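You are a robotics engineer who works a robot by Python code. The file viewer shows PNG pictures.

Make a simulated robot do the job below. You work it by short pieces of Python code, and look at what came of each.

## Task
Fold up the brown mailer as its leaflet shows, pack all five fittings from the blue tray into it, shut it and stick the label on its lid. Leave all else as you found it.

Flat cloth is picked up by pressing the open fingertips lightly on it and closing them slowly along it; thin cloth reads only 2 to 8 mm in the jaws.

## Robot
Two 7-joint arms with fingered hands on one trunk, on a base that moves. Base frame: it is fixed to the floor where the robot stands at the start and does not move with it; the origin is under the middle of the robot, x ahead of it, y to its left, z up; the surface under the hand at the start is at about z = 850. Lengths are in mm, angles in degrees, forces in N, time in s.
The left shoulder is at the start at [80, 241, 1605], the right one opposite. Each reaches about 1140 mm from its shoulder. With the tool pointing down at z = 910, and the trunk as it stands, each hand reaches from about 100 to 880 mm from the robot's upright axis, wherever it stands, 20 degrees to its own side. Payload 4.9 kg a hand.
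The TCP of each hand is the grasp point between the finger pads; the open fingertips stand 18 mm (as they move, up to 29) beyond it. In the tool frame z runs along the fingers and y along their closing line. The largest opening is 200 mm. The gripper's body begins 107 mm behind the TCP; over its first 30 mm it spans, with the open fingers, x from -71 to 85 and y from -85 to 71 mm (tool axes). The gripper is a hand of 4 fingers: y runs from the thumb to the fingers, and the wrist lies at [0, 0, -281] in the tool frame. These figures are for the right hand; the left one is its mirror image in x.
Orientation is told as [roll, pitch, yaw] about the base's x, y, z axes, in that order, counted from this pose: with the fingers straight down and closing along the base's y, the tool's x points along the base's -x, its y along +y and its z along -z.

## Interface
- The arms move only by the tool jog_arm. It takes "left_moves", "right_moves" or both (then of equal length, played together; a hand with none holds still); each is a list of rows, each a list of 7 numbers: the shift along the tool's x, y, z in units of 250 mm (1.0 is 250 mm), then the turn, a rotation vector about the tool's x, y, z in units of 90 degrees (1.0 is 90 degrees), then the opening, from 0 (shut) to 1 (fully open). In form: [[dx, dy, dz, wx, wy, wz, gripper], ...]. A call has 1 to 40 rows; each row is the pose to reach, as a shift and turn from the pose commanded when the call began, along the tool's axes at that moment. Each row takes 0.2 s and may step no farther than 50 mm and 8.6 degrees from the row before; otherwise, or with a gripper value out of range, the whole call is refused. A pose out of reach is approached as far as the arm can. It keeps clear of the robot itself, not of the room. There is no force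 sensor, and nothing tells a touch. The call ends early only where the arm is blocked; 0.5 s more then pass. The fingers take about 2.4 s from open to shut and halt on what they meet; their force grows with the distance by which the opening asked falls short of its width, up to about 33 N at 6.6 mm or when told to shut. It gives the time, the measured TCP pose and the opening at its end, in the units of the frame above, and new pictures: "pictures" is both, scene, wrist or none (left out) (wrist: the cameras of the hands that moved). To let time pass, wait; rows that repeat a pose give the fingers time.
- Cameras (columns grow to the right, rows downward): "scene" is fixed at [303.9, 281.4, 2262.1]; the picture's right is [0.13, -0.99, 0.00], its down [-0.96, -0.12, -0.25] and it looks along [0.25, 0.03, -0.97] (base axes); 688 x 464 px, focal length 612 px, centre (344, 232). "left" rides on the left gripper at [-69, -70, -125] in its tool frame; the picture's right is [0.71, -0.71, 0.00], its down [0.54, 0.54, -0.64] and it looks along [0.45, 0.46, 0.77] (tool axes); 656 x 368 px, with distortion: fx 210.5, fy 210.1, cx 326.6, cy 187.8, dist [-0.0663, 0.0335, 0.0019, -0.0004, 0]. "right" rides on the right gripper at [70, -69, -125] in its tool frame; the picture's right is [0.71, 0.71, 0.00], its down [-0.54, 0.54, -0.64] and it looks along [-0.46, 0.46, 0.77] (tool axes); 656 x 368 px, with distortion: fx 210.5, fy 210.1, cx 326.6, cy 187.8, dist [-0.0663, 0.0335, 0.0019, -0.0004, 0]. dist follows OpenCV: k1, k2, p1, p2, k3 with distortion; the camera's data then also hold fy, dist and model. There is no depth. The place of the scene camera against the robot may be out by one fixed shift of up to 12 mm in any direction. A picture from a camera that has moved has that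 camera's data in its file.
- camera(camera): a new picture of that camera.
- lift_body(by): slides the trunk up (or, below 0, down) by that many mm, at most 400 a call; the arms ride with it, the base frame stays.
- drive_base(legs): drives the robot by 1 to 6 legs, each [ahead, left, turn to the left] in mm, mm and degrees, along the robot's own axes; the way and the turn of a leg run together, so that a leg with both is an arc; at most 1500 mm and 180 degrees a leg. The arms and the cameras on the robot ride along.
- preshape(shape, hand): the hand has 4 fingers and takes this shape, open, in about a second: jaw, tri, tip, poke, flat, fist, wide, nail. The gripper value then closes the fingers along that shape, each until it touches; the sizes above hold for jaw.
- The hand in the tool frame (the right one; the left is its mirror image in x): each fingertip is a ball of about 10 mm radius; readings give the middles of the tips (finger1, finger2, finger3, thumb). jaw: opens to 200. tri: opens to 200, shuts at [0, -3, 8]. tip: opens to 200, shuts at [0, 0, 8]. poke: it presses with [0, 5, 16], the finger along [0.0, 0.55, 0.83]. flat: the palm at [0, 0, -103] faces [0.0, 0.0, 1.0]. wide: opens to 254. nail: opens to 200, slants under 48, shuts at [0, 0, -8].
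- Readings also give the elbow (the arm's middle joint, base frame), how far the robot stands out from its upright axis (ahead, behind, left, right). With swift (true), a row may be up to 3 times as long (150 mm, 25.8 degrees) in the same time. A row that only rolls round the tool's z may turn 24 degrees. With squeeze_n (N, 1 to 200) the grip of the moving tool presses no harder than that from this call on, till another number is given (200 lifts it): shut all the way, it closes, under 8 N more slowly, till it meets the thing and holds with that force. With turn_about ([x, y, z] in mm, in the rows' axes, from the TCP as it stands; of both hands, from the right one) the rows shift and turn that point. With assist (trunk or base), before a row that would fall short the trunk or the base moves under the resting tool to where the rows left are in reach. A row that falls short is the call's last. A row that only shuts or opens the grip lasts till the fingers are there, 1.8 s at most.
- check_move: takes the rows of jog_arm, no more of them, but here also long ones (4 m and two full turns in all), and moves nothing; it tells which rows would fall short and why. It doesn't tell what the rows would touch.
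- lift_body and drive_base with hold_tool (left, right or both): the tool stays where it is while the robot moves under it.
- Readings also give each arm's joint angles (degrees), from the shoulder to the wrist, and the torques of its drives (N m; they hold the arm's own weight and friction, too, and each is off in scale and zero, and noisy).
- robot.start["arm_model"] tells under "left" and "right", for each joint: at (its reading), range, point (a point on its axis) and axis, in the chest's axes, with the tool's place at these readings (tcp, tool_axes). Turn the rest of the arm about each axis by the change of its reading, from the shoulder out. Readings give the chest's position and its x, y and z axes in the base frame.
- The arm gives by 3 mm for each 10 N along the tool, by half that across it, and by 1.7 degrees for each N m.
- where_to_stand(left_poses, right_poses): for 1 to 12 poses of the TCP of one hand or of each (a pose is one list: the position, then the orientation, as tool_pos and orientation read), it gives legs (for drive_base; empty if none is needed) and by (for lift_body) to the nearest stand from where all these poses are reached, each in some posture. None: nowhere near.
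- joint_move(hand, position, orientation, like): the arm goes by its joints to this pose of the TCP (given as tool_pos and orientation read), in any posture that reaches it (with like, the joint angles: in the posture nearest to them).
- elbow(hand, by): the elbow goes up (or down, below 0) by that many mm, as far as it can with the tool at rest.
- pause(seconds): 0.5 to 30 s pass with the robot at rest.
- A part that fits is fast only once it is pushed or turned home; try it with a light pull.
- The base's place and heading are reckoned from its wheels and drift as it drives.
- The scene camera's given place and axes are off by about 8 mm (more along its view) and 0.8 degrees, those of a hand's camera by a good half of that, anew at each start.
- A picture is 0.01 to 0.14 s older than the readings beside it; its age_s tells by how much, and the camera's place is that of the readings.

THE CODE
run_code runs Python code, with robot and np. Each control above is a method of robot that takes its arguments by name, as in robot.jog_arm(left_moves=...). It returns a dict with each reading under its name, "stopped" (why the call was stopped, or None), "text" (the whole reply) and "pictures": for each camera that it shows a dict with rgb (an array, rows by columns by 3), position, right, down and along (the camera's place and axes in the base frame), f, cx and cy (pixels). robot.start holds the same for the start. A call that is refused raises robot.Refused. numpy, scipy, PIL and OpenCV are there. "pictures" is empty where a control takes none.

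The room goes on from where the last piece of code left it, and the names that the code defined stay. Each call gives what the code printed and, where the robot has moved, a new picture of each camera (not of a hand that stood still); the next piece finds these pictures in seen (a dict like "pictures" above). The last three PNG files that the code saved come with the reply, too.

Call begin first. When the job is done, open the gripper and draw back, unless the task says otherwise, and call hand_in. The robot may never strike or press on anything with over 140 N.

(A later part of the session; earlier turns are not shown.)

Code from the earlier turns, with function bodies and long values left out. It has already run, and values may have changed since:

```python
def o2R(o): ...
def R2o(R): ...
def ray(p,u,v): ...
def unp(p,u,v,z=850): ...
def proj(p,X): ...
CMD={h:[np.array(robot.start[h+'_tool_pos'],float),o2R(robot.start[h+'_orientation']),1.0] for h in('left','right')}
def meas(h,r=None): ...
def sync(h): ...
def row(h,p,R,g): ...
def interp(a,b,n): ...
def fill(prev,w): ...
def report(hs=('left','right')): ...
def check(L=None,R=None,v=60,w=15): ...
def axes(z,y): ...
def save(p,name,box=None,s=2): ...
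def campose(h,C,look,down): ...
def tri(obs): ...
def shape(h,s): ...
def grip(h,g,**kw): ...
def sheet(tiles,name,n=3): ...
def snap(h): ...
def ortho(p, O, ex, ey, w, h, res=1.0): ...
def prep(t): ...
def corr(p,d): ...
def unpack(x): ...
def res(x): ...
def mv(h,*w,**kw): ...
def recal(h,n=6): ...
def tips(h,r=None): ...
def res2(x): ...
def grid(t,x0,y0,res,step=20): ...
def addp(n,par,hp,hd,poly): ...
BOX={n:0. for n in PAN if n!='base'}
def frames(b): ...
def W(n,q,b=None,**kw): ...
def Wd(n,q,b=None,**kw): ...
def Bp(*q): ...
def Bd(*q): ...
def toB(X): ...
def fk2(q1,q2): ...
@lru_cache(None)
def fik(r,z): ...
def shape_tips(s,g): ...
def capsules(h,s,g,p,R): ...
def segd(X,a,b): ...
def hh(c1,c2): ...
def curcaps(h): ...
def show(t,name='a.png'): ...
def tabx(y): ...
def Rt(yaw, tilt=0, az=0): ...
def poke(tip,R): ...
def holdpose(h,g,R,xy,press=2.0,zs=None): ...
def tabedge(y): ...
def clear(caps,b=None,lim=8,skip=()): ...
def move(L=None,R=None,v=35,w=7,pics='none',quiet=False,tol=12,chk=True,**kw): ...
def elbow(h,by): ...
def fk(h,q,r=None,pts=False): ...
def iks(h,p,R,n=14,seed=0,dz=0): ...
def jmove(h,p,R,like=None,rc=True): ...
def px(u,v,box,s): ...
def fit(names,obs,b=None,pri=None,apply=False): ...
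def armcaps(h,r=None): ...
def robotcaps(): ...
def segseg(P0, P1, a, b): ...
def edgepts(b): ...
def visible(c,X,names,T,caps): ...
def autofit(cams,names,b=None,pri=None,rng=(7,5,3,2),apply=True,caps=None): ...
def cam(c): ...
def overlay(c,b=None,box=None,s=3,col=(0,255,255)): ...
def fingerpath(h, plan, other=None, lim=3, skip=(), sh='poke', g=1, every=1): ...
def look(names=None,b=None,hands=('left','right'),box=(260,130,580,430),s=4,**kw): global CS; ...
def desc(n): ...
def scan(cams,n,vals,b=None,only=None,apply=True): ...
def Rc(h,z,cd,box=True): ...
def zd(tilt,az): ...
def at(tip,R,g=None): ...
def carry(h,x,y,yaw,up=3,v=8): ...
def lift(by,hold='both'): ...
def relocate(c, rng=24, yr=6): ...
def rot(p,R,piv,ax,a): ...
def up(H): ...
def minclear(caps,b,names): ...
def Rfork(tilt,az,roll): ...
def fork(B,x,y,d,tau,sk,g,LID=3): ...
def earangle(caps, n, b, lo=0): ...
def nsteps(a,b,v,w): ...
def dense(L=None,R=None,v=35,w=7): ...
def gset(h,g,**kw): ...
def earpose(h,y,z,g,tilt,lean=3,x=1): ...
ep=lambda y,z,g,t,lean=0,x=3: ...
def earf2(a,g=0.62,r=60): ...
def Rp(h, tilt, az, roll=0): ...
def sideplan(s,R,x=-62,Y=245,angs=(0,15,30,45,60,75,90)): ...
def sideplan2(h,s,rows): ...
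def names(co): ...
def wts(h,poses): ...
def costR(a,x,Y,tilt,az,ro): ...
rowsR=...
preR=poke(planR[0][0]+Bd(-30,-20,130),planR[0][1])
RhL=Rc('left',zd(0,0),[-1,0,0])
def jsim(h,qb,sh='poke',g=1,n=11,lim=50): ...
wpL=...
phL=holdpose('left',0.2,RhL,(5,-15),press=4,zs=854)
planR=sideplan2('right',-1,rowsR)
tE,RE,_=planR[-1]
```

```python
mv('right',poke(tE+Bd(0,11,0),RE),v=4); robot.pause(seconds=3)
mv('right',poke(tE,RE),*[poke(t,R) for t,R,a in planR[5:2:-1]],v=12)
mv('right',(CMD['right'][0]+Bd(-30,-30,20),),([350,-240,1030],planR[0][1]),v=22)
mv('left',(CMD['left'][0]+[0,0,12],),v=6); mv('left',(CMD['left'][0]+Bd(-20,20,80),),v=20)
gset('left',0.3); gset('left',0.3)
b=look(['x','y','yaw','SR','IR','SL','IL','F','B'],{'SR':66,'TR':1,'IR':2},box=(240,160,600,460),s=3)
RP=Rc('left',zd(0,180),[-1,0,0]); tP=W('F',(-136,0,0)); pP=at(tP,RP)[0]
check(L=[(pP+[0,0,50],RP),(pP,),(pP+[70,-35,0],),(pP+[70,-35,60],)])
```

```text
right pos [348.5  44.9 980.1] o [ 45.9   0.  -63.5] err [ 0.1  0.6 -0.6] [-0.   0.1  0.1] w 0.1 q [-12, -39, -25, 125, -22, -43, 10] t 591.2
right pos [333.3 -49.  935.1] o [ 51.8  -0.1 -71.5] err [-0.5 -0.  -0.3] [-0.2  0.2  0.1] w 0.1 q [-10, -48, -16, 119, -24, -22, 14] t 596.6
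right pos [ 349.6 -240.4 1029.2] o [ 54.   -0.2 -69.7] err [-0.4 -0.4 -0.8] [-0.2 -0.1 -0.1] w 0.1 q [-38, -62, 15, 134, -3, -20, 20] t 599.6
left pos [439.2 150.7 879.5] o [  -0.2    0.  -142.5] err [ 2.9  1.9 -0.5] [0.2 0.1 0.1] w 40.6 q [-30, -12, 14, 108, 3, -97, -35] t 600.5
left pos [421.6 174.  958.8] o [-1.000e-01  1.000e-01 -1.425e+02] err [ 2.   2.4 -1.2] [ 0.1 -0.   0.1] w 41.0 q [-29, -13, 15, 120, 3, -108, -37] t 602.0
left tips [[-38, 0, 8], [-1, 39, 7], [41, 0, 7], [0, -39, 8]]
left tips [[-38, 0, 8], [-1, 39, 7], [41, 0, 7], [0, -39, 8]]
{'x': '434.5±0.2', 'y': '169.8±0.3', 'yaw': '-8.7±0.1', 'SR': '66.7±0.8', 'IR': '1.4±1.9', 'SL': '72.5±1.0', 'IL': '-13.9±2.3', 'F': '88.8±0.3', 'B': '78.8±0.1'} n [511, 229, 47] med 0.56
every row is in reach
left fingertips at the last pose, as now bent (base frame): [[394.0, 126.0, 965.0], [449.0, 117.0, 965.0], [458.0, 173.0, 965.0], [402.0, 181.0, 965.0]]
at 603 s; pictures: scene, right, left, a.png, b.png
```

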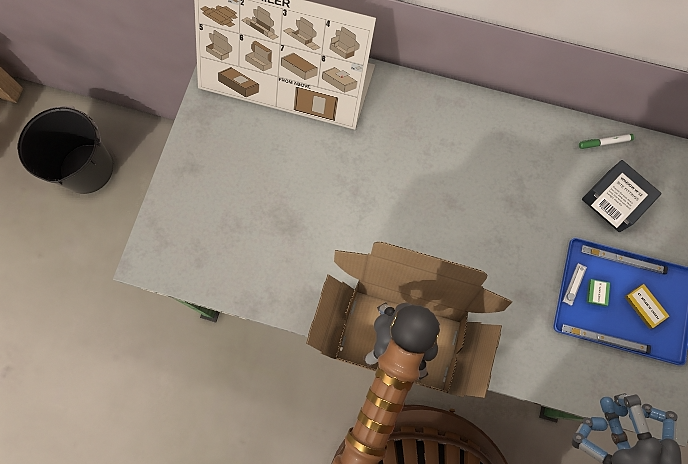

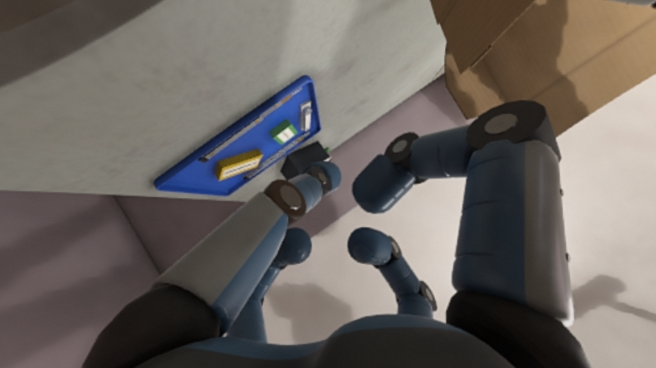

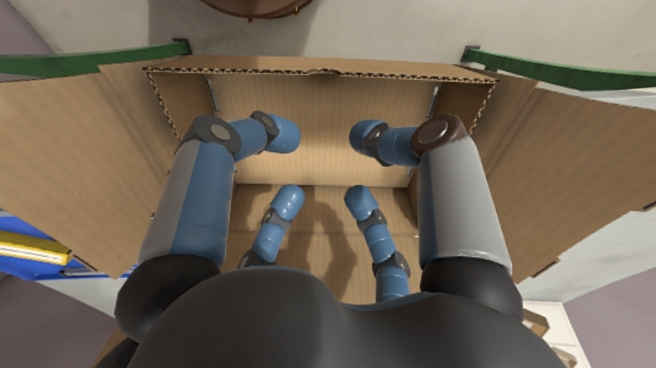

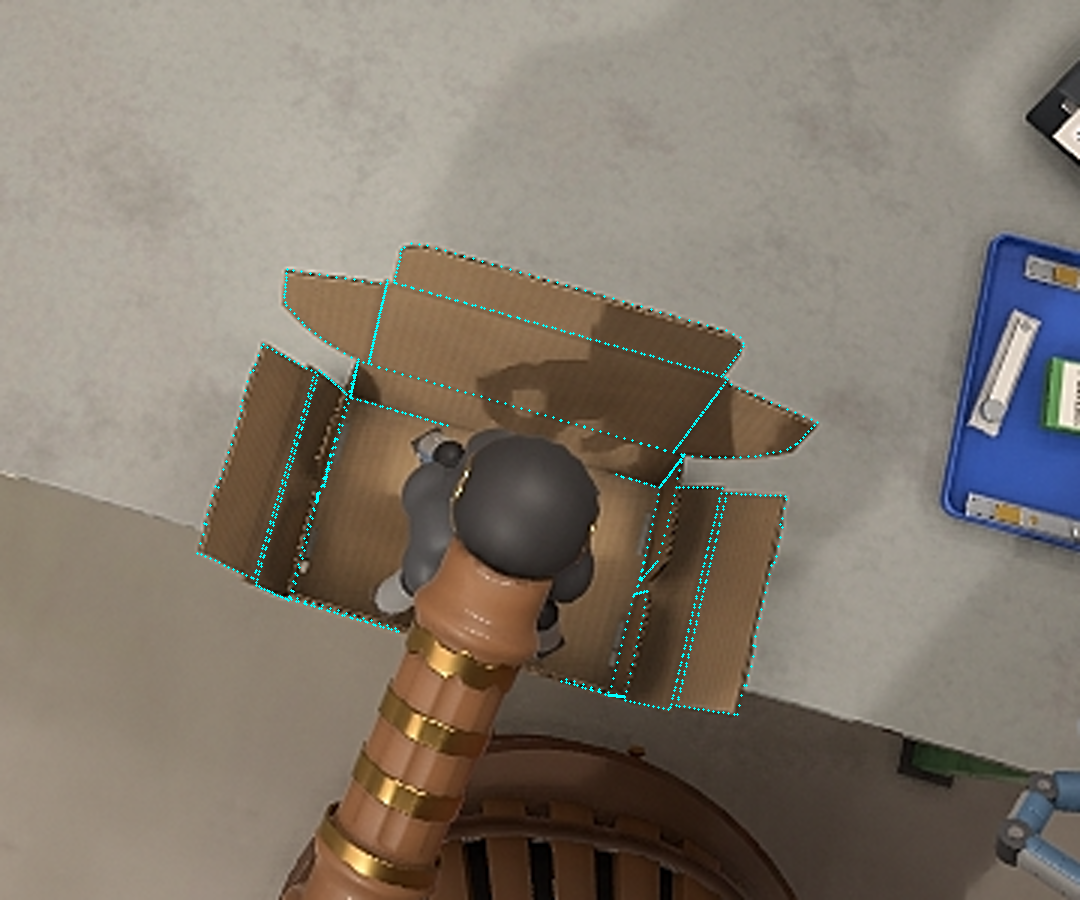

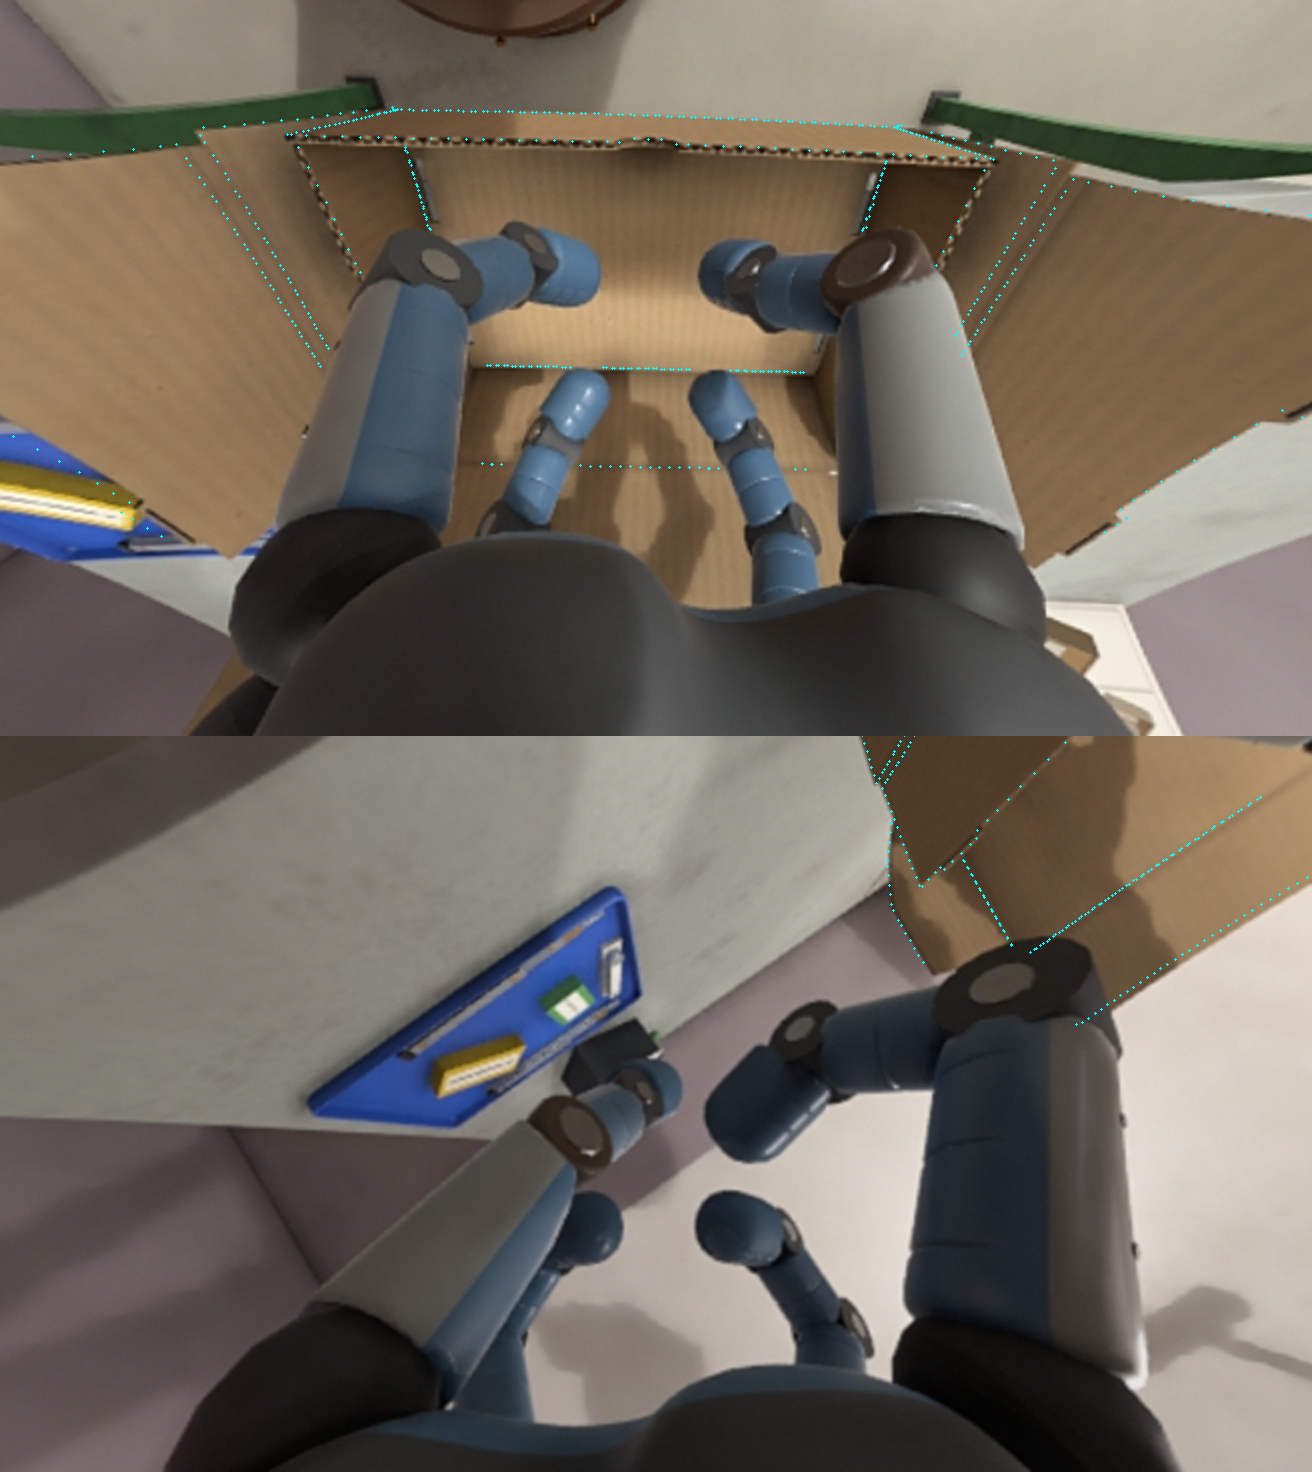

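```python
BOX.update(SL=66,IL=2,TL=1)
mv('left',(pP+[0,0,48],RP),v=20); mv('left',(pP,),v=12)
gset('left',0,squeeze_n=15)
carry('left',520,130,-7.6)
gset('left',0.3,squeeze_n=200); gset('left',0.3)
mv('left',(CMD['left'][0]+[0,0,55],),v=15)
b=look(['x','y','yaw','SR','SL','F','B'],{},box=(260,130,600,430),s=3)
```

```text
left pos [354.9 185.2 962. ] o [-1.000e-01  3.000e-01 -1.435e+02] err [ 1.6  3.1 -0.5] [ 0.3 -0.2  0.2] w 60.2 q [-31, -23, 13, 128, 5, -106, -34] t 604.8
left pos [355.6 184.5 912.7] o [  -0.2    0.2 -143.5] err [ 2.3  2.4 -1.8] [ 0.3 -0.   0.2] w 60.2 q [-31, -23, 13, 122, 5, -99, -34] t 605.9
left tips [[-12, -2, 7], [0, 11, 7], [11, 0, 8], [0, -13, 8]]
left pos [440.2 142.2 913. ] o [-3.000e-01  1.000e-01 -1.426e+02] err [ 1.6  1.3 -1.5] [0.3 0.1 0. ] w 7.4 q [-31, -11, 13, 112, 2, -102, -34] t 612.0
left tips [[-40, 0, 8], [1, 41, 8], [39, 0, 8], [0, -40, 8]]
left tips [[-40, 0, 8], [1, 41, 8], [39, 0, 8], [0, -40, 8]]
left pos [441.2 143.6 965.9] o [  -0.3    0.2 -142.4] err [ 2.6  2.7 -3.6] [0.4 0.  0.2] w 60.8 q [-30, -9, 13, 118, 2, -110, -35] t 615.5
{'x': '520.2±0.3', 'y': '131.6±0.3', 'yaw': '-7.3±0.1', 'SR': '66.1±0.3', 'SL': '65.7±0.3', 'F': '88.2±1.1', 'B': '79.2±0.1'} n [539, 127, 92] med 0.63
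at 616 s; pictures: scene, left, a.png, b.png
```

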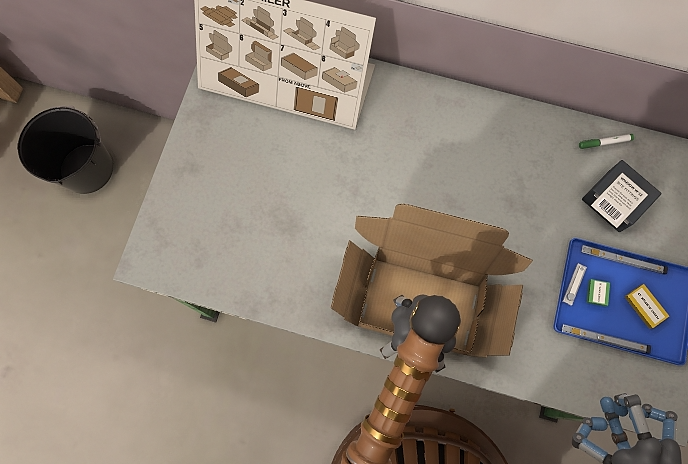

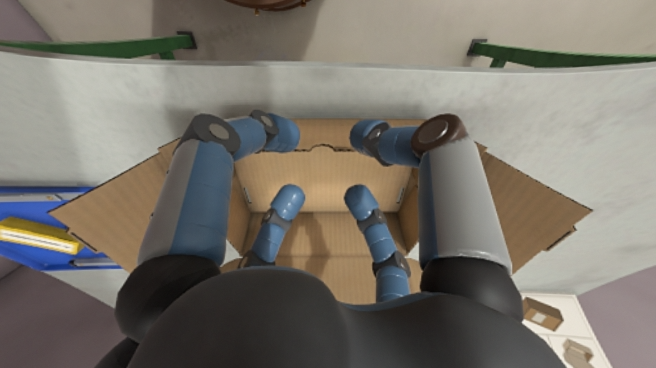

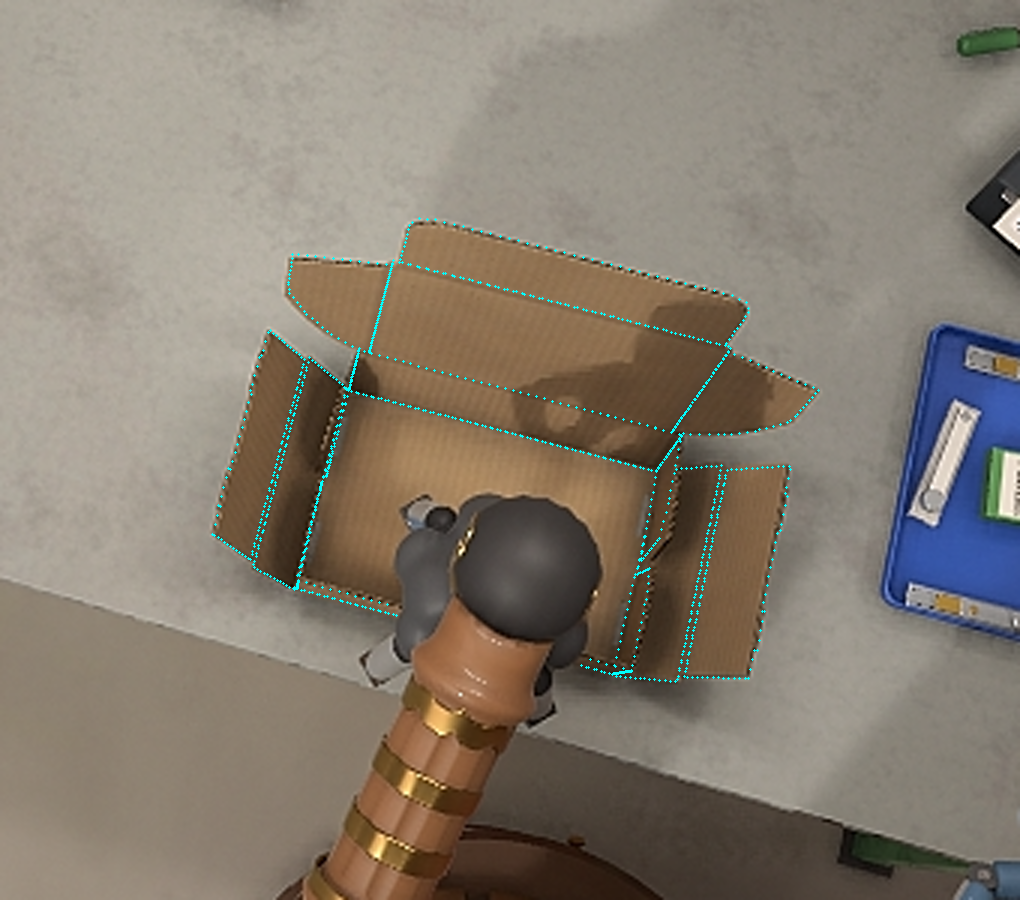

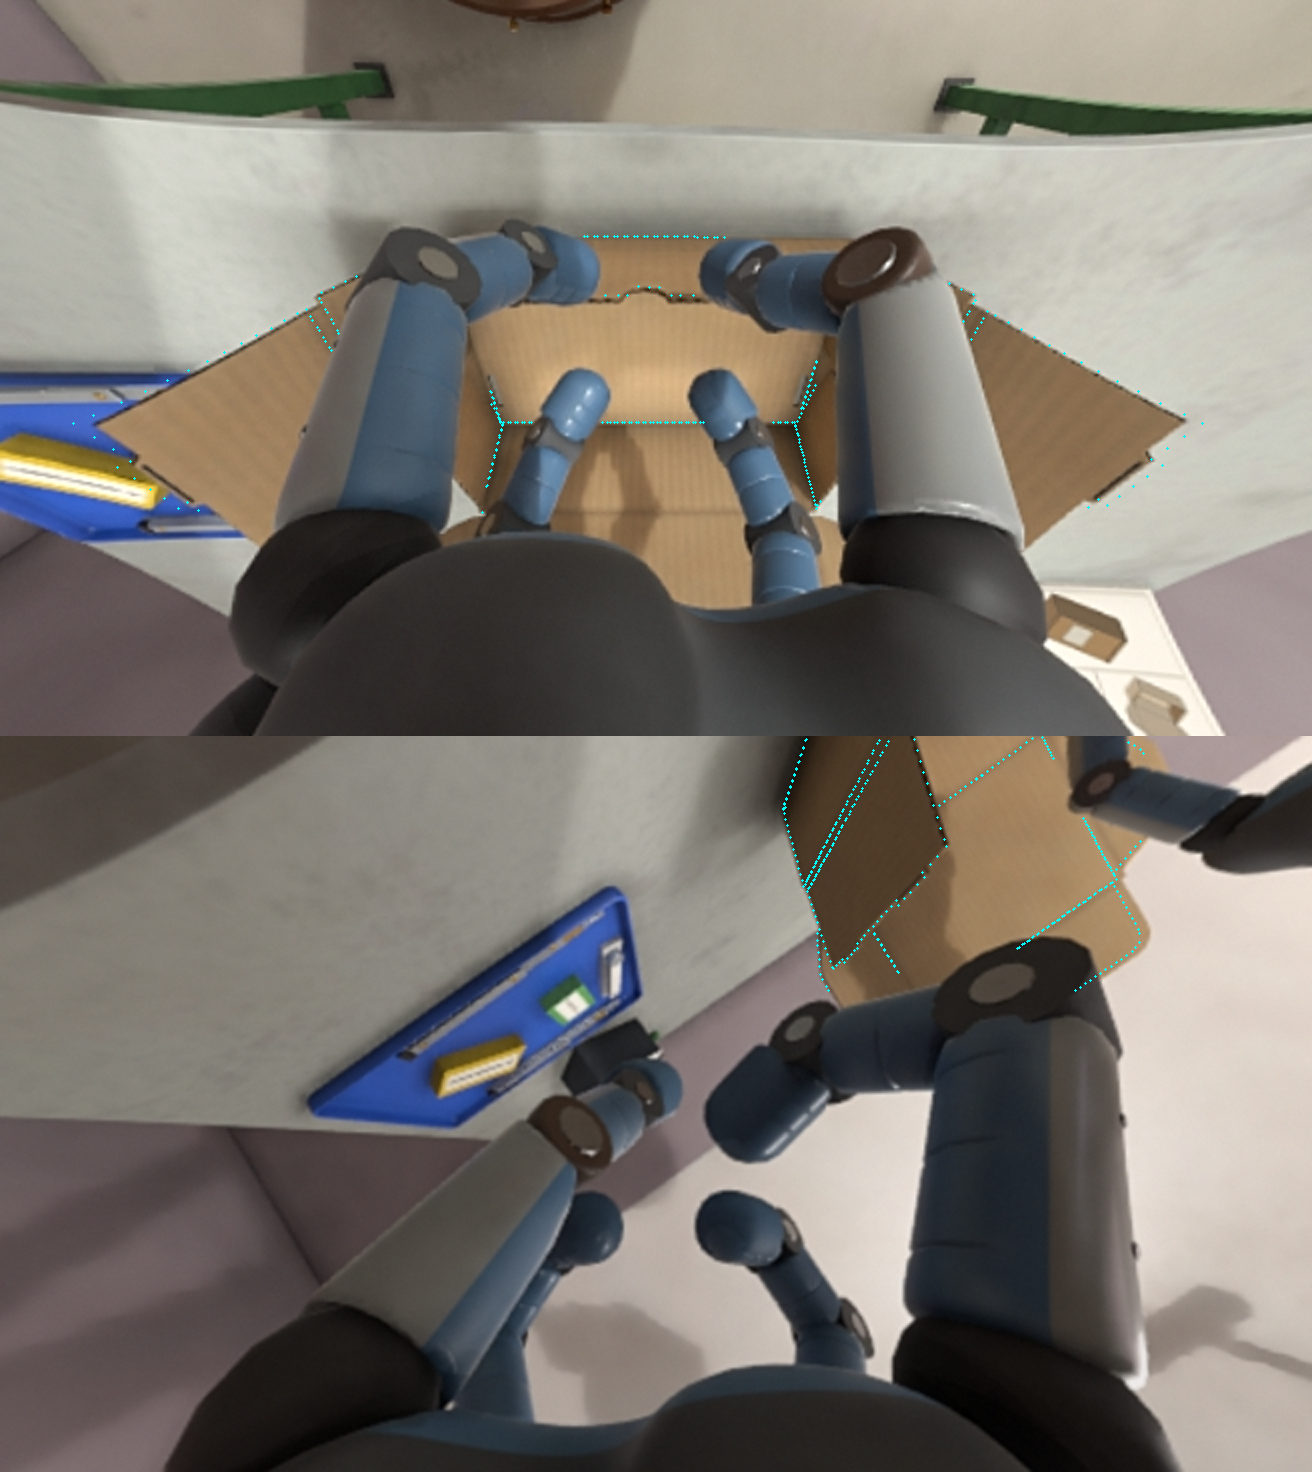

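```python
def rollpose(h,S,phi,g,out,lean,Y=268,x0=0,d=-12):
    s_=1 if h=='left' else -1; k='L' if s_>0 else 'R'
    ang={'S'+k:S,'T'+k:min(phi,90),'I'+k:max(0,phi-90)}
    tip=W('I'+k,(x0,s_*Y,d),**ang)
    z=np.array([np.tan(np.radians(lean)),-s_*np.tan(np.radians(out)),-1.]); z/=np.linalg.norm(z)
    Rq=Rc(h,z,[-1,0,0])
    Tq=np.array([e for n,a,e,r in capsules(h,'jaw',g,np.zeros(3),Rq) if n.endswith('tip')])
    inner=Tq[np.argsort(Tq@Bd(0,s_,0))[:2]].mean(0)
    return tip-inner,Rq,ang
def rollcheck(rows,g,B=85,lim=6):
    for S,phi,out,lean,Y,x0 in rows:
        pl,Rl,al=rollpose('left',S,phi,g,out,lean,Y,x0); pr,Rr,ar=rollpose('right',S,phi,g,out,lean,Y,x0)
        cl_=capsules('left','jaw',g,pl,Rl); cr_=capsules('right','jaw',g,pr,Rr)
        print(S,phi,toB(pl).round(),clear(cl_,{**BOX,**al,**ar,'B':B,'eBL':90,'eFL':90},lim),hh(cl_,cr_))
print([ (n,toB(Bp(0,0,0)+a).round(),r) for n,a,e,r in capsules('left','jaw',0.5,np.zeros(3),Rc('left',[0,0,-1],[-1,0,0])) if n.startswith('f1')])
rows5=[(66,0,45,0,268,0),(78,0,38,0,268,0),(90,0,28,0,268,0),(90,20,18,0,268,0),(90,40,10,0,268,0),(90,60,5,0,268,0),(90,90,0,0,268,0),(90,110,0,0,268,0),(90,130,0,0,268,0),(90,150,0,0,268,0),(90,165,0,0,268,0),(90,180,0,0,268,0)]
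rollcheck(rows5,0.5)
```

```text
[('f1a', array([-40., -40., 104.]), 11), ('f1b', array([-60., -60.,  50.]), 10), ('f1tip', array([-54., -54.,  10.]), 10)]
66 0 [ -0. 231. 100.] {'f1b/IL': -3.0, 'f1tip/IL': -3.0, 'f2b/IL': -3.0, 'f2tip/IL': -3.0} (370.0, 'f1tip', 'f1tip')
78 0 [ -0. 206. 116.] {'f1b/IL': -1.1, 'f1tip/IL': -1.1, 'f2b/IL': -1.1, 'f2tip/IL': -1.1} (315.3, 'f1tip', 'f1tip')
90 0 [  0. 180. 129.] {'f1b/IL': -0.4, 'f1tip/IL': -0.4, 'f2b/IL': -0.4, 'f2tip/IL': -0.4} (254.2, 'f2tip', 'f2tip')
90 20 [ -0. 159. 136.] {'f1b/IL': 3.3, 'f1tip/IL': 1.0, 'f2b/IL': 3.3, 'f2tip/IL': 1.0} (203.0, 'f1b', 'f1b')
90 40 [  0. 139. 135.] {'f1tip/IL': 1.0, 'f2tip/IL': 1.0} (155.9, 'f1b', 'f1b')
90 60 [  0. 122. 125.] {'f1tip/IL': 1.0, 'f2tip/IL': 1.0} (111.5, 'f1a', 'f1a')
90 90 [  0. 107.  99.] {'f1tip/IL': 1.0, 'f2tip/IL': 1.0} (72.7, 'f1a', 'f1a')
90 110 [  0. 106.  80.] {'f1tip/IL': 1.0, 'f2tip/IL': 1.0} (71.1, 'f1a', 'f1a')
90 130 [  0. 112.  62.] {'f1tip/IL': 1.0, 'f2tip/IL': 1.0} (82.8, 'f1a', 'f1a')
90 150 [  0. 124.  46.] {'f1tip/IL': 1.0, 'f2tip/IL': 1.0} (106.5, 'f2a', 'f2a')
90 165 [  0. 136.  38.] {'f1tip/IL': 1.0, 'f2tip/IL': 1.0} (130.3, 'f1a', 'f1a')
90 180 [  0. 149.  33.] {'f1tip/IL': 1.0, 'f2tip/IL': 1.0} (157.7, 'f1a', 'f1a')
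at 616 s; pictures: none, as the robot has not moved
```

```python
g5=0.35
pl,Rl,_=rollpose('left',66,0,g5,45,0,268,-2); pr,Rr,_=rollpose('right',66,0,g5,45,0,268,-2)
mv('left',(Bp(-140,0,150),Rc('left',zd(20,0),[-1,0,0])),(Bp(-170,250,190),Rc('left',zd(35,-30),[-1,0,0])),([480,580,1030],Rc('left',zd(35,-60),[-1,0,0])),v=30)
gL=np.array([530,560,1000.]); gR=np.array([450,-320,1020.])
for h,p_,R_ in (('left',gL,Rl),('right',gR,Rr)):
    for s_ in iks(h,p_,R_,n=16)[:8]: print(h,s_)
for h in ('left','right'):
    p_,R_,_=rollpose(h,90,90,g5,0,0,268,-2)
    for s_ in iks(h,p_,R_,n=12)[:4]: print('mid',h,s_)
```

```text
left pos [ 480.9  584.  1027.7] o [  33.3  -11.  -140.7] err [ 0.9  4.  -2.3] [ 0.2 -0.1  0.3] w 60.8 q [-76, -44, 96, 86, 78, -90, -68] t 620.5
left (12, [21, 68, 114, 52, 96, 103, 49], [444.0, 423.0, 1419.0])
left (10, [73, 47, -65, 52, 79, -105, -77], [210.0, 552.0, 1303.0])
left (5, [69, 42, -51, 52, 68, -110, -79], [220.0, 529.0, 1285.0])
left (0, [64, 39, -37, 52, 57, -115, -82], [233.0, 506.0, 1271.0])
left (0, [64, 39, -37, 52, 57, -115, -82], [233.0, 506.0, 1271.0])
left (0, [64, 39, -37, 52, 57, -115, -82], [233.0, 506.0, 1271.0])
left (0, [64, 39, -37, 52, 57, -115, -82], [233.0, 506.0, 1271.0])
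left (0, [64, 39, -37, 52, 57, -115, -82], [233.0, 506.0, 1271.0])
right (9, [-78, -57, 62, 106, 95, -64, -37], [37.0, -604.0, 1337.0])
right (5, [-55, -14, 81, 106, 61, -110, -46], [50.0, -348.0, 1162.0])
right (0, [72, 89, -147, 106, -19, 25, 102], [236.0, -658.0, 1560.0])
right (0, [-51, -9, 82, 106, 56, -115, -49], [67.0, -316.0, 1155.0])
right (0, [-51, -9, 82, 106, 56, -115, -49], [67.0, -316.0, 1155.0])
right (0, [-51, -9, 82, 106, 56, -115, -49], [67.0, -316.0, 1155.0])
right (0, [-51, -9, 82, 106, 56, -115, -49], [67.0, -316.0, 1155.0])
right (0, [-51, -9, 82, 106, 56, -115, -49], [67.0, -316.0, 1155.0])
mid left (29, [66, 48, -110, 106, 44, -86, -3], [242.0, 520.0, 1287.0])
mid left (15, [-49, 79, 132, 106, 117, 55, 58], [380.0, -67.0, 1483.0])
mid left (12, [-81, 20, 96, 106, -20, -103, -72], [139.0, 104.0, 1175.0])
mid left (8, [24, 1, -26, 106, 0, -107, -50], [124.0, 243.0, 1151.0])
mid right (34, [26, 53, -107, 97, 51, -81, 43], [409.0, -357.0, 1322.0])
mid right (21, [30, 36, -94, 97, 36, -94, 30], [323.0, -336.0, 1236.0])
mid right (10, [1, 10, -38, 98, 6, -105, 1], [184.0, -216.0, 1163.0])
mid right (10, [-1, 10, -36, 98, 6, -105, 1], [183.0, -214.0, 1163.0])
at 621 s; pictures: scene, left
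```

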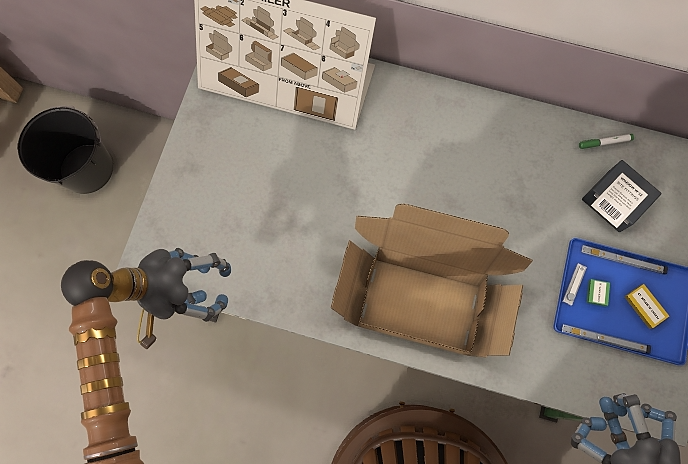

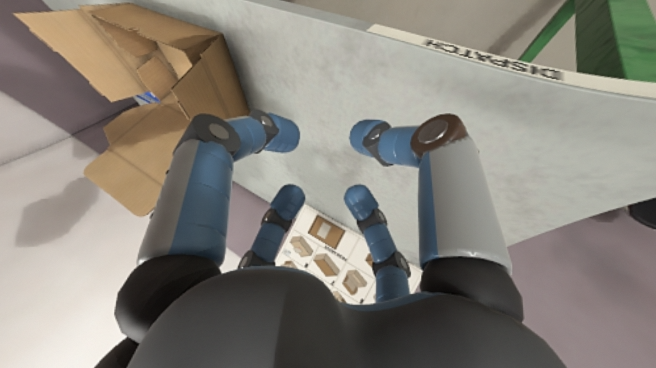

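```python
RvL=Rc('left',zd(0,0),[-1,0,0]); RvR=Rc('right',zd(0,0),[-1,0,0])
jmove('left',np.array([500,580,1040.]),RvL,like=[85,60,-105,105,58,-88,-15])
mv('right',([380,-310,1050],),v=25)
jmove('right',np.array([440,-320,1050.]),RvR,like=[60,75,-120,125,55,-75,45])
shape('right','jaw'); move(L=[(None,None,g5),(None,None,g5)],R=[(None,None,g5),(None,None,g5)]); gset('right',g5); gset('left',g5)
b=look(['x','y','yaw','SR','SL','F','B','eFL','eFR','eBL','eBR'],{'eFL':87,'eBL':87,'eFR':87,'eBR':87},box=(260,130,600,430),s=3)
```

```text
left pos [ 499.3  579.3 1039.1] o [ 0.000e+00 -1.000e-01 -1.422e+02] err [-0.7 -0.7 -0.9] [-0.1  0.1  0.1] w 60.8 q [88, 79, -117, 102, 72, -67, -32] t 634.1
right pos [ 380.2 -311.5 1048.5] o [ 53.9  -0.2 -69.6] err [ 0.2 -1.5 -1.5] [-0.2  0.  -0. ] w 0.1 q [-46, -66, 26, 133, 10, -17, 18] t 636.0
Traceback (most recent call last):
  File "code98", line 4, in <module>
    jmove('right',np.array([440,-320,1050.]),RvR,like=[60,75,-120,125,55,-75,45])
    ~~~~~^^^^^^^^^^^^^^^^^^^^^^^^^^^^^^^^^^^^^^^^^^^^^^^^^^^^^^^^^^^^^^^^^^^^^^^^
  File "code22", line 4, in jmove
    r=robot.joint_move(hand=h,position=[float(x) for x in p],orientation=[float(x) for x in R2o(R)],**kw); ST['last']=r
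Refused: it found no way there; nothing moved
at 636 s; pictures: scene, right, left
```

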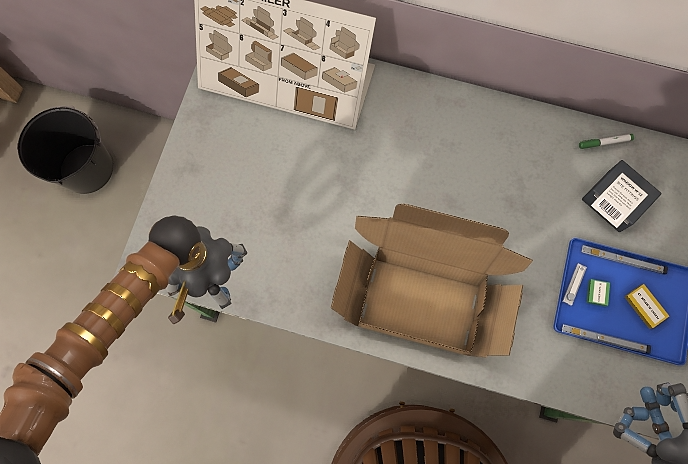

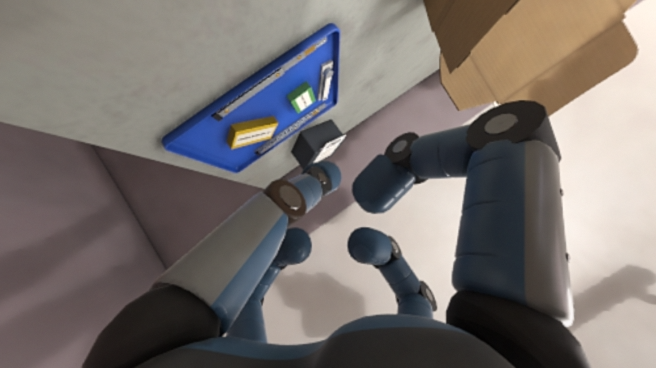

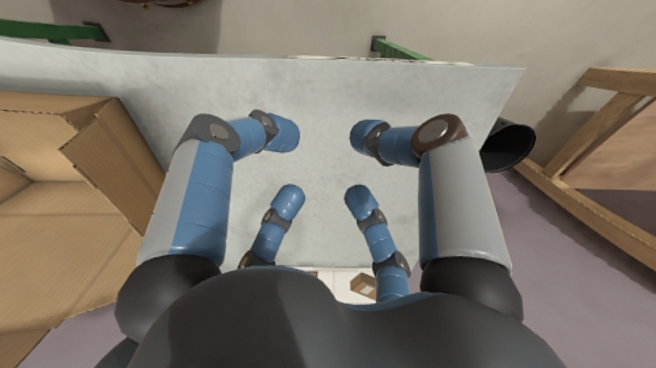

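```python
mv('right',([400,-270,1040],),v=25)
ok=False
for p_,lk in [([400,-300,1060],[67,88,-133,134,55,-62,40]),([480,-280,1050],[55,70,-120,120,55,-75,40]),([520,-260,1060],[50,60,-110,115,55,-85,35])]:
    try: jmove('right',np.array(p_,float),RvR,like=lk); ok=True; break
    except robot.Refused as e: print(p_,e)
if ok:
    shape('right','jaw'); move(L=[(None,None,g5),(None,None,g5)],R=[(None,None,g5),(None,None,g5)]); gset('right',g5); gset('left',g5)
    b=look(['x','y','yaw','SR','SL','F','B','eFL','eFR','eBL','eBR'],{'eFL':87,'eBL':87,'eFR':87,'eBR':87},box=(260,130,600,430),s=3)
```

```text
right pos [ 398.6 -269.6 1040.1] o [ 54.   -0.2 -69.7] err [-1.4  0.4  0.1] [-0.2 -0.1 -0.1] w 0.1 q [-45, -60, 24, 133, 7, -23, 17] t 636.9
right pos [ 399.8 -300.4 1058.6] o [  0.1   0.2 -52.1] err [-0.2 -0.4 -1.4] [0.2 0.  0.2] w 0.1 q [68, 87, -132, 135, 56, -63, 38] t 650.5
left pos [ 500.3  580.4 1040.3] o [ 0.000e+00 -1.000e-01 -1.422e+02] err [0.3 0.4 0.3] [-0.1  0.1  0.1] w 70.7 q [88, 80, -117, 103, 73, -66, -31] t 654.1
right pos [ 399.8 -300.4 1058.5] o [  0.1   0.2 -52.1] err [-0.2 -0.4 -1.5] [0.2 0.  0.2] w 69.0 q [68, 87, -132, 135, 56, -63, 38] t 654.1
right tips [[44, 0, 8], [0, 46, 8], [-45, 0, 8], [0, -44, 8]]
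left tips [[-45, 0, 8], [0, 44, 8], [44, 0, 8], [0, -44, 8]]
{'x': '520.8±0.2', 'y': '132.6±0.4', 'yaw': '-7.3±0.1', 'SR': '65.4±0.2', 'SL': '65.5±0.2', 'F': '90.4±0.4', 'B': '79.3±0.1', 'eFL': '90.1±0.7', 'eFR': '88.1±1.0', 'eBL': '89.9±0.7', 'eBR': '85.1±1.0'} n [593, 139, 142] med 0.67
at 655 s; pictures: scene, right, left, a.png, b.png
```

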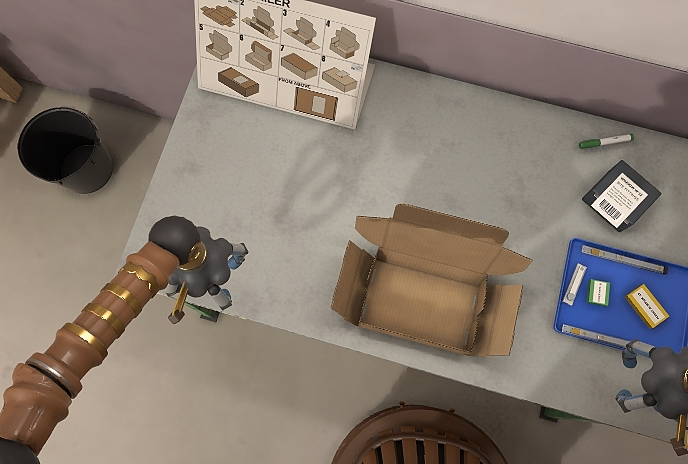

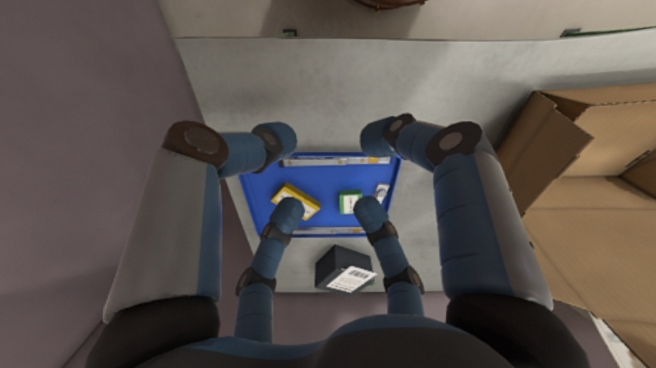

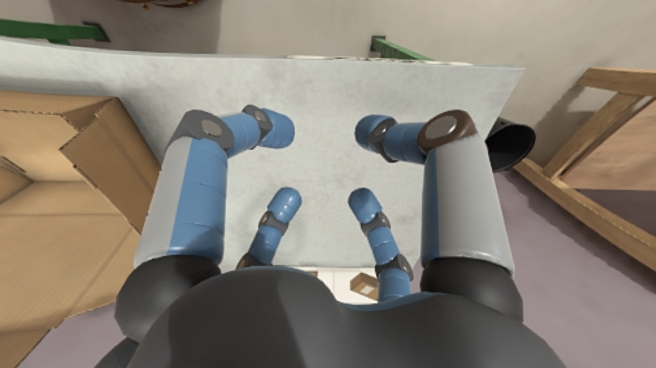

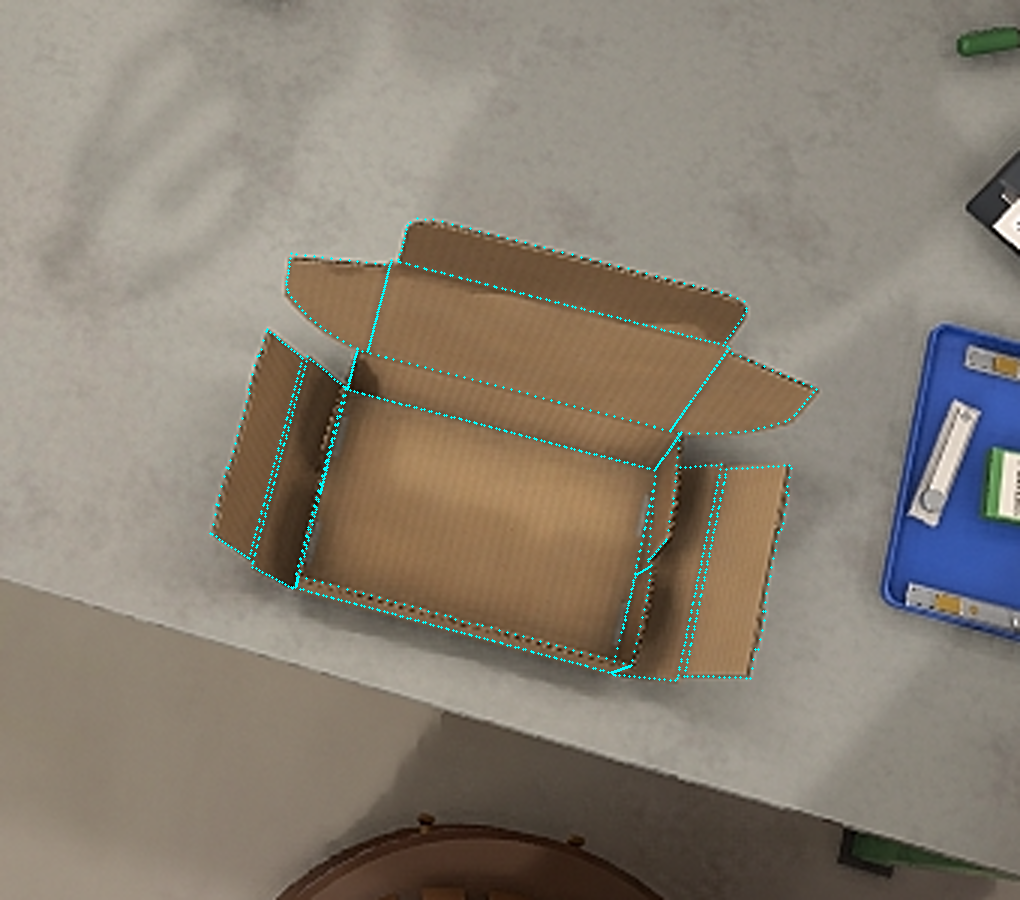

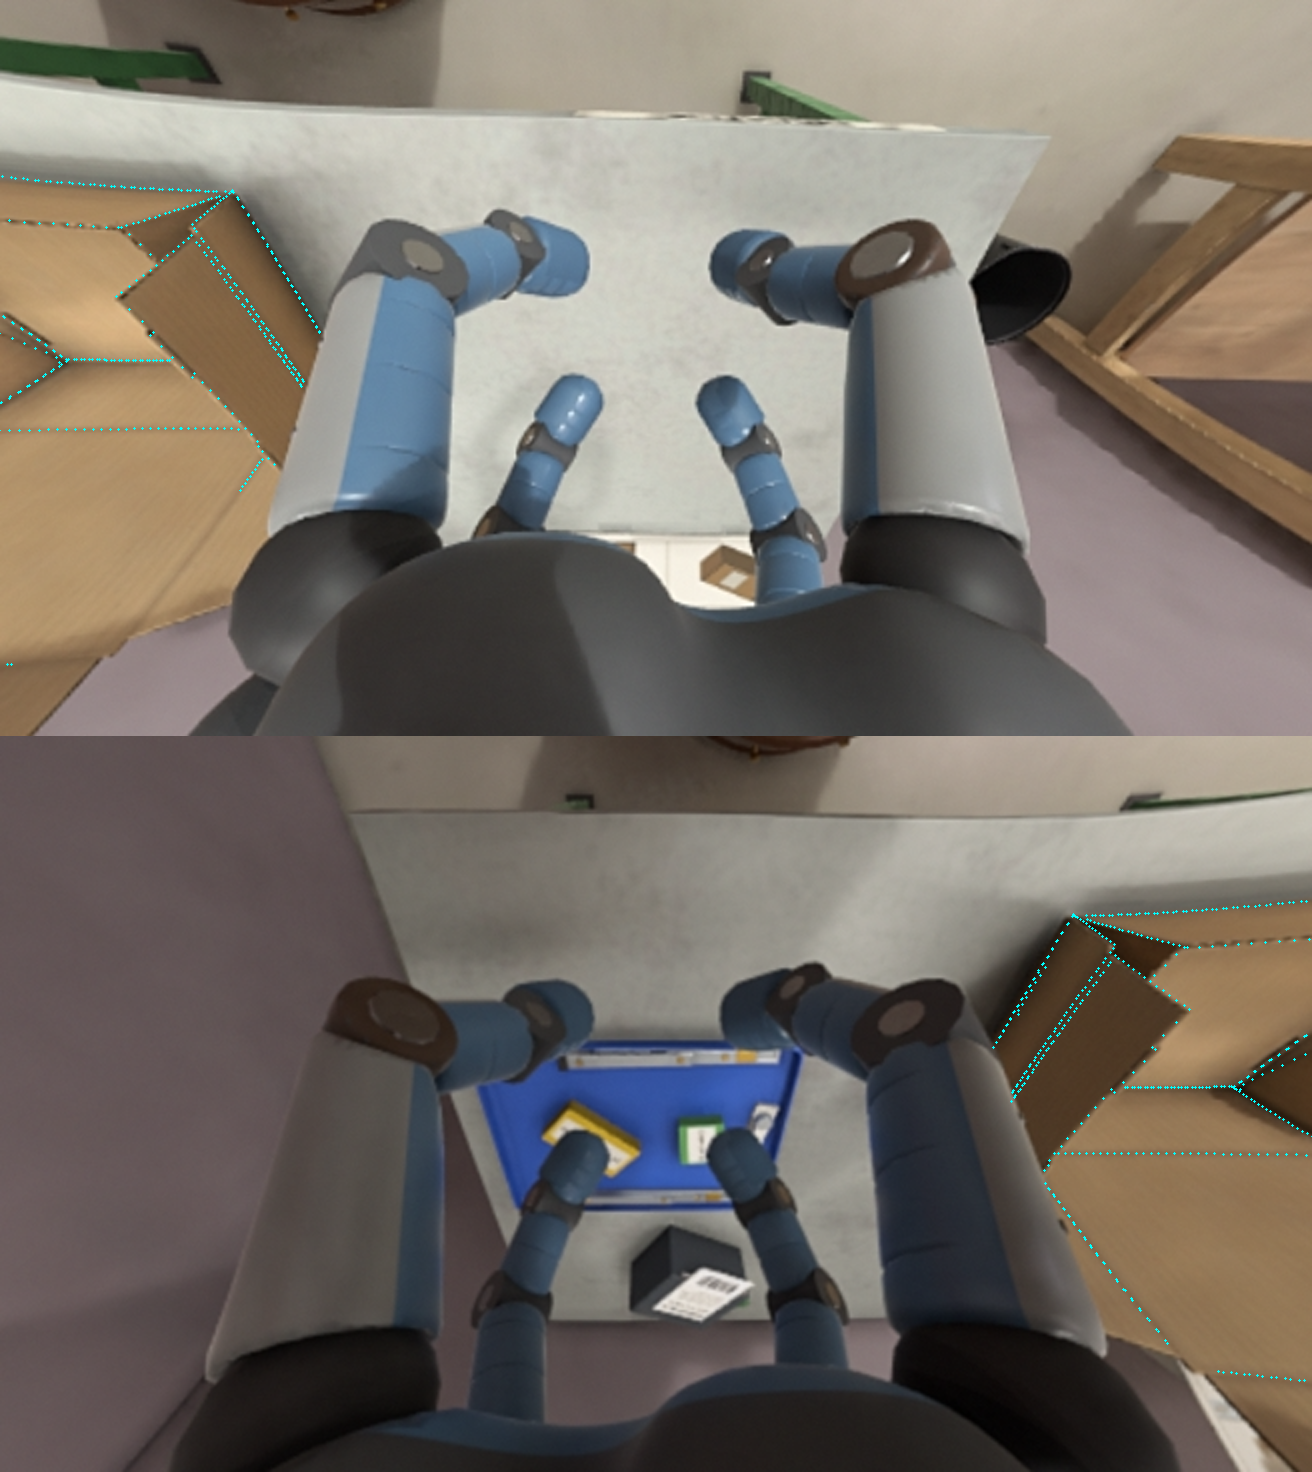

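```python
rows5=[(66,0,40,0,274,-2),(78,0,36,0,274,-2),(90,0,30,0,274,-2),(90,20,20,0,273,-2),(90,40,12,0,272,-2),(90,60,6,0,270,-2),(90,75,2,0,266,-2),(90,88,0,0,262,-2)]
rollcheck(rows5,g5)
def rollwp(rows):
    return [rollpose('left',S,phi,g5,out,lean,Y,x0)[:2] for S,phi,out,lean,Y,x0 in rows],[rollpose('right',S,phi,g5,out,lean,Y,x0)[:2] for S,phi,out,lean,Y,x0 in rows]
wl,wr=rollwp(rows5)
preL=(wl[0][0]+Bd(0,30,0),wl[0][1]); preR_=(wr[0][0]+Bd(0,-30,0),wr[0][1])
print(preR_[0],min(min(a[2],e[2])-r for n,a,e,r in capsules('right','jaw',g5,*preR_)))
_=check(L=[preL]+wl,R=[preR_]+wr)
```

```text
66 0 [ -2. 227. 116.] {'f1b/IL': -6.7, 'f1tip/IL': -6.7, 'f2b/IL': -6.7, 'f2tip/IL': -6.7} (374.9, 'f1tip', 'f1tip')
78 0 [ -2. 199. 130.] {'f1b/IL': -3.9, 'f1tip/IL': -3.9, 'f2b/IL': -3.9, 'f2tip/IL': -3.9} (316.3, 'f2tip', 'f2tip')
90 0 [ -2. 170. 139.] {'f1b/IL': -1.8, 'f1tip/IL': -1.8, 'f2b/IL': -1.8, 'f2tip/IL': -1.8} (251.2, 'f1b', 'f1b')
90 20 [ -2. 147. 143.] {'f1b/IL': 1.7, 'f1tip/IL': 1.0, 'f2b/IL': 1.7, 'f2tip/IL': 1.0} (197.0, 'f1b', 'f1b')
90 40 [ -2. 126. 139.] {'f1b/IL': 5.9, 'f1tip/IL': 1.1, 'f2b/IL': 5.9, 'f2tip/IL': 1.1} (143.9, 'f2a', 'f2a')
90 60 [ -2. 110. 127.] {'f1tip/IL': 1.0, 'f2tip/IL': 1.0} (99.6, 'f2a', 'f2a')
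90 75 [ -2. 104. 114.] {'f1tip/IL': 1.1, 'f2tip/IL': 1.1} (76.3, 'palm', 'palm')
90 88 [ -2. 103. 101.] {'f3tip/SL': 5.1, 'thtip/SL': 5.1, 'f3tip/TL': 5.1, 'thtip/TL': 5.1, 'f1tip/IL': 1.0, 'f2tip/IL': 1.0} (65.6, 'palm', 'palm')
[ 486.32511772 -122.06663461  967.04209434] 930.46036229489
every row is in reach
left fingertips at the last pose, as now bent (base frame): [[496.0, 207.0, 945.0], [559.0, 200.0, 945.0], [567.0, 262.0, 945.0], [504.0, 270.0, 945.0]]
right fingertips at the last pose, as now bent (base frame): [[479.0, 66.0, 945.0], [541.0, 58.0, 945.0], [533.0, -4.0, 945.0], [470.0, 3.0, 945.0]]
at 655 s; pictures: scene
```

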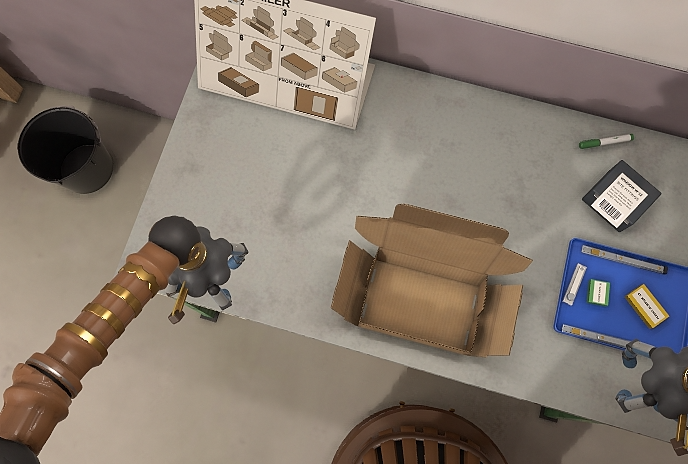

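```python
bs=[rollpose('right',S,0,g5,o_,0,198,-2) for S,o_ in ((62,55),(76,50),(90,44))]
for p_,R_,a_ in bs:
    cp=capsules('right','jaw',g5,p_,R_); print(toB(p_).round(),clear(cp,{**BOX,**a_},10),min(min(a[2],e[2])-r for n,a,e,r in cp))
preR_=(bs[0][0]+Bd(0,-40,20),bs[0][1])
_=check(L=[preL]+wl[:3],R=[preR_]+[b_[:2] for b_ in bs])
```

```text
[  -2. -195.   36.] {'f1b/SR': 3.5, 'f1tip/SR': -0.8, 'f2b/SR': 3.5, 'f2tip/SR': -0.8, 'f1b/TR': -1.7, 'f1tip/TR': -2.2, 'f2b/TR': -1.7, 'f2tip/TR': -2.2, 'f1a/IR': 5.0, 'f1b/IR': -2.8, 'f1tip/IR': -2.8, 'f2a/IR': 5.0, 'f2b/IR': -2.9, 'f2tip/IR': -2.9, 'f3a/table': 8.9, 'f3b/table': -4.2, 'f3tip/table': -4.2, 'tha/table': 8.9, 'thb/table': -4.2, 'thtip/table': -4.2} 845.752226772232
[  -2. -182.   47.] {'f1b/SR': 5.7, 'f1tip/SR': 0.7, 'f2b/SR': 5.8, 'f2tip/SR': 0.7, 'f1b/TR': 1.3, 'f1tip/TR': 0.4, 'f2b/TR': 1.3, 'f2tip/TR': 0.4, 'f1b/IR': 0.3, 'f1tip/IR': 0.3, 'f2b/IR': 0.3, 'f2tip/IR': 0.3, 'f3b/table': 9.9, 'f3tip/table': 9.2, 'thb/table': 9.9, 'thtip/table': 9.2} 859.2223118437645
[  -2. -167.   55.] {'f1tip/eFR': 1.4, 'f2b/eBR': 5.0, 'f2tip/eBR': -2.4, 'f1b/SR': 7.7, 'f1tip/SR': 1.0, 'f2b/SR': 7.7, 'f2tip/SR': 1.1, 'f1b/TR': 3.9, 'f1tip/TR': 1.8, 'f2b/TR': 3.9, 'f2tip/TR': 1.8, 'f1b/IR': 3.2, 'f1tip/IR': 2.5, 'f2b/IR': 3.1, 'f2tip/IR': 2.5} 868.7922120076402
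every row is in reach
left fingertips at the last pose, as now bent (base frame): [[505.0, 274.0, 999.0], [567.0, 267.0, 999.0], [575.0, 321.0, 967.0], [512.0, 329.0, 967.0]]
right fingertips at the last pose, as now bent (base frame): [[470.0, -1.0, 923.0], [533.0, -9.0, 923.0], [526.0, -53.0, 879.0], [464.0, -46.0, 879.0]]
at 655 s; pictures: scene
```

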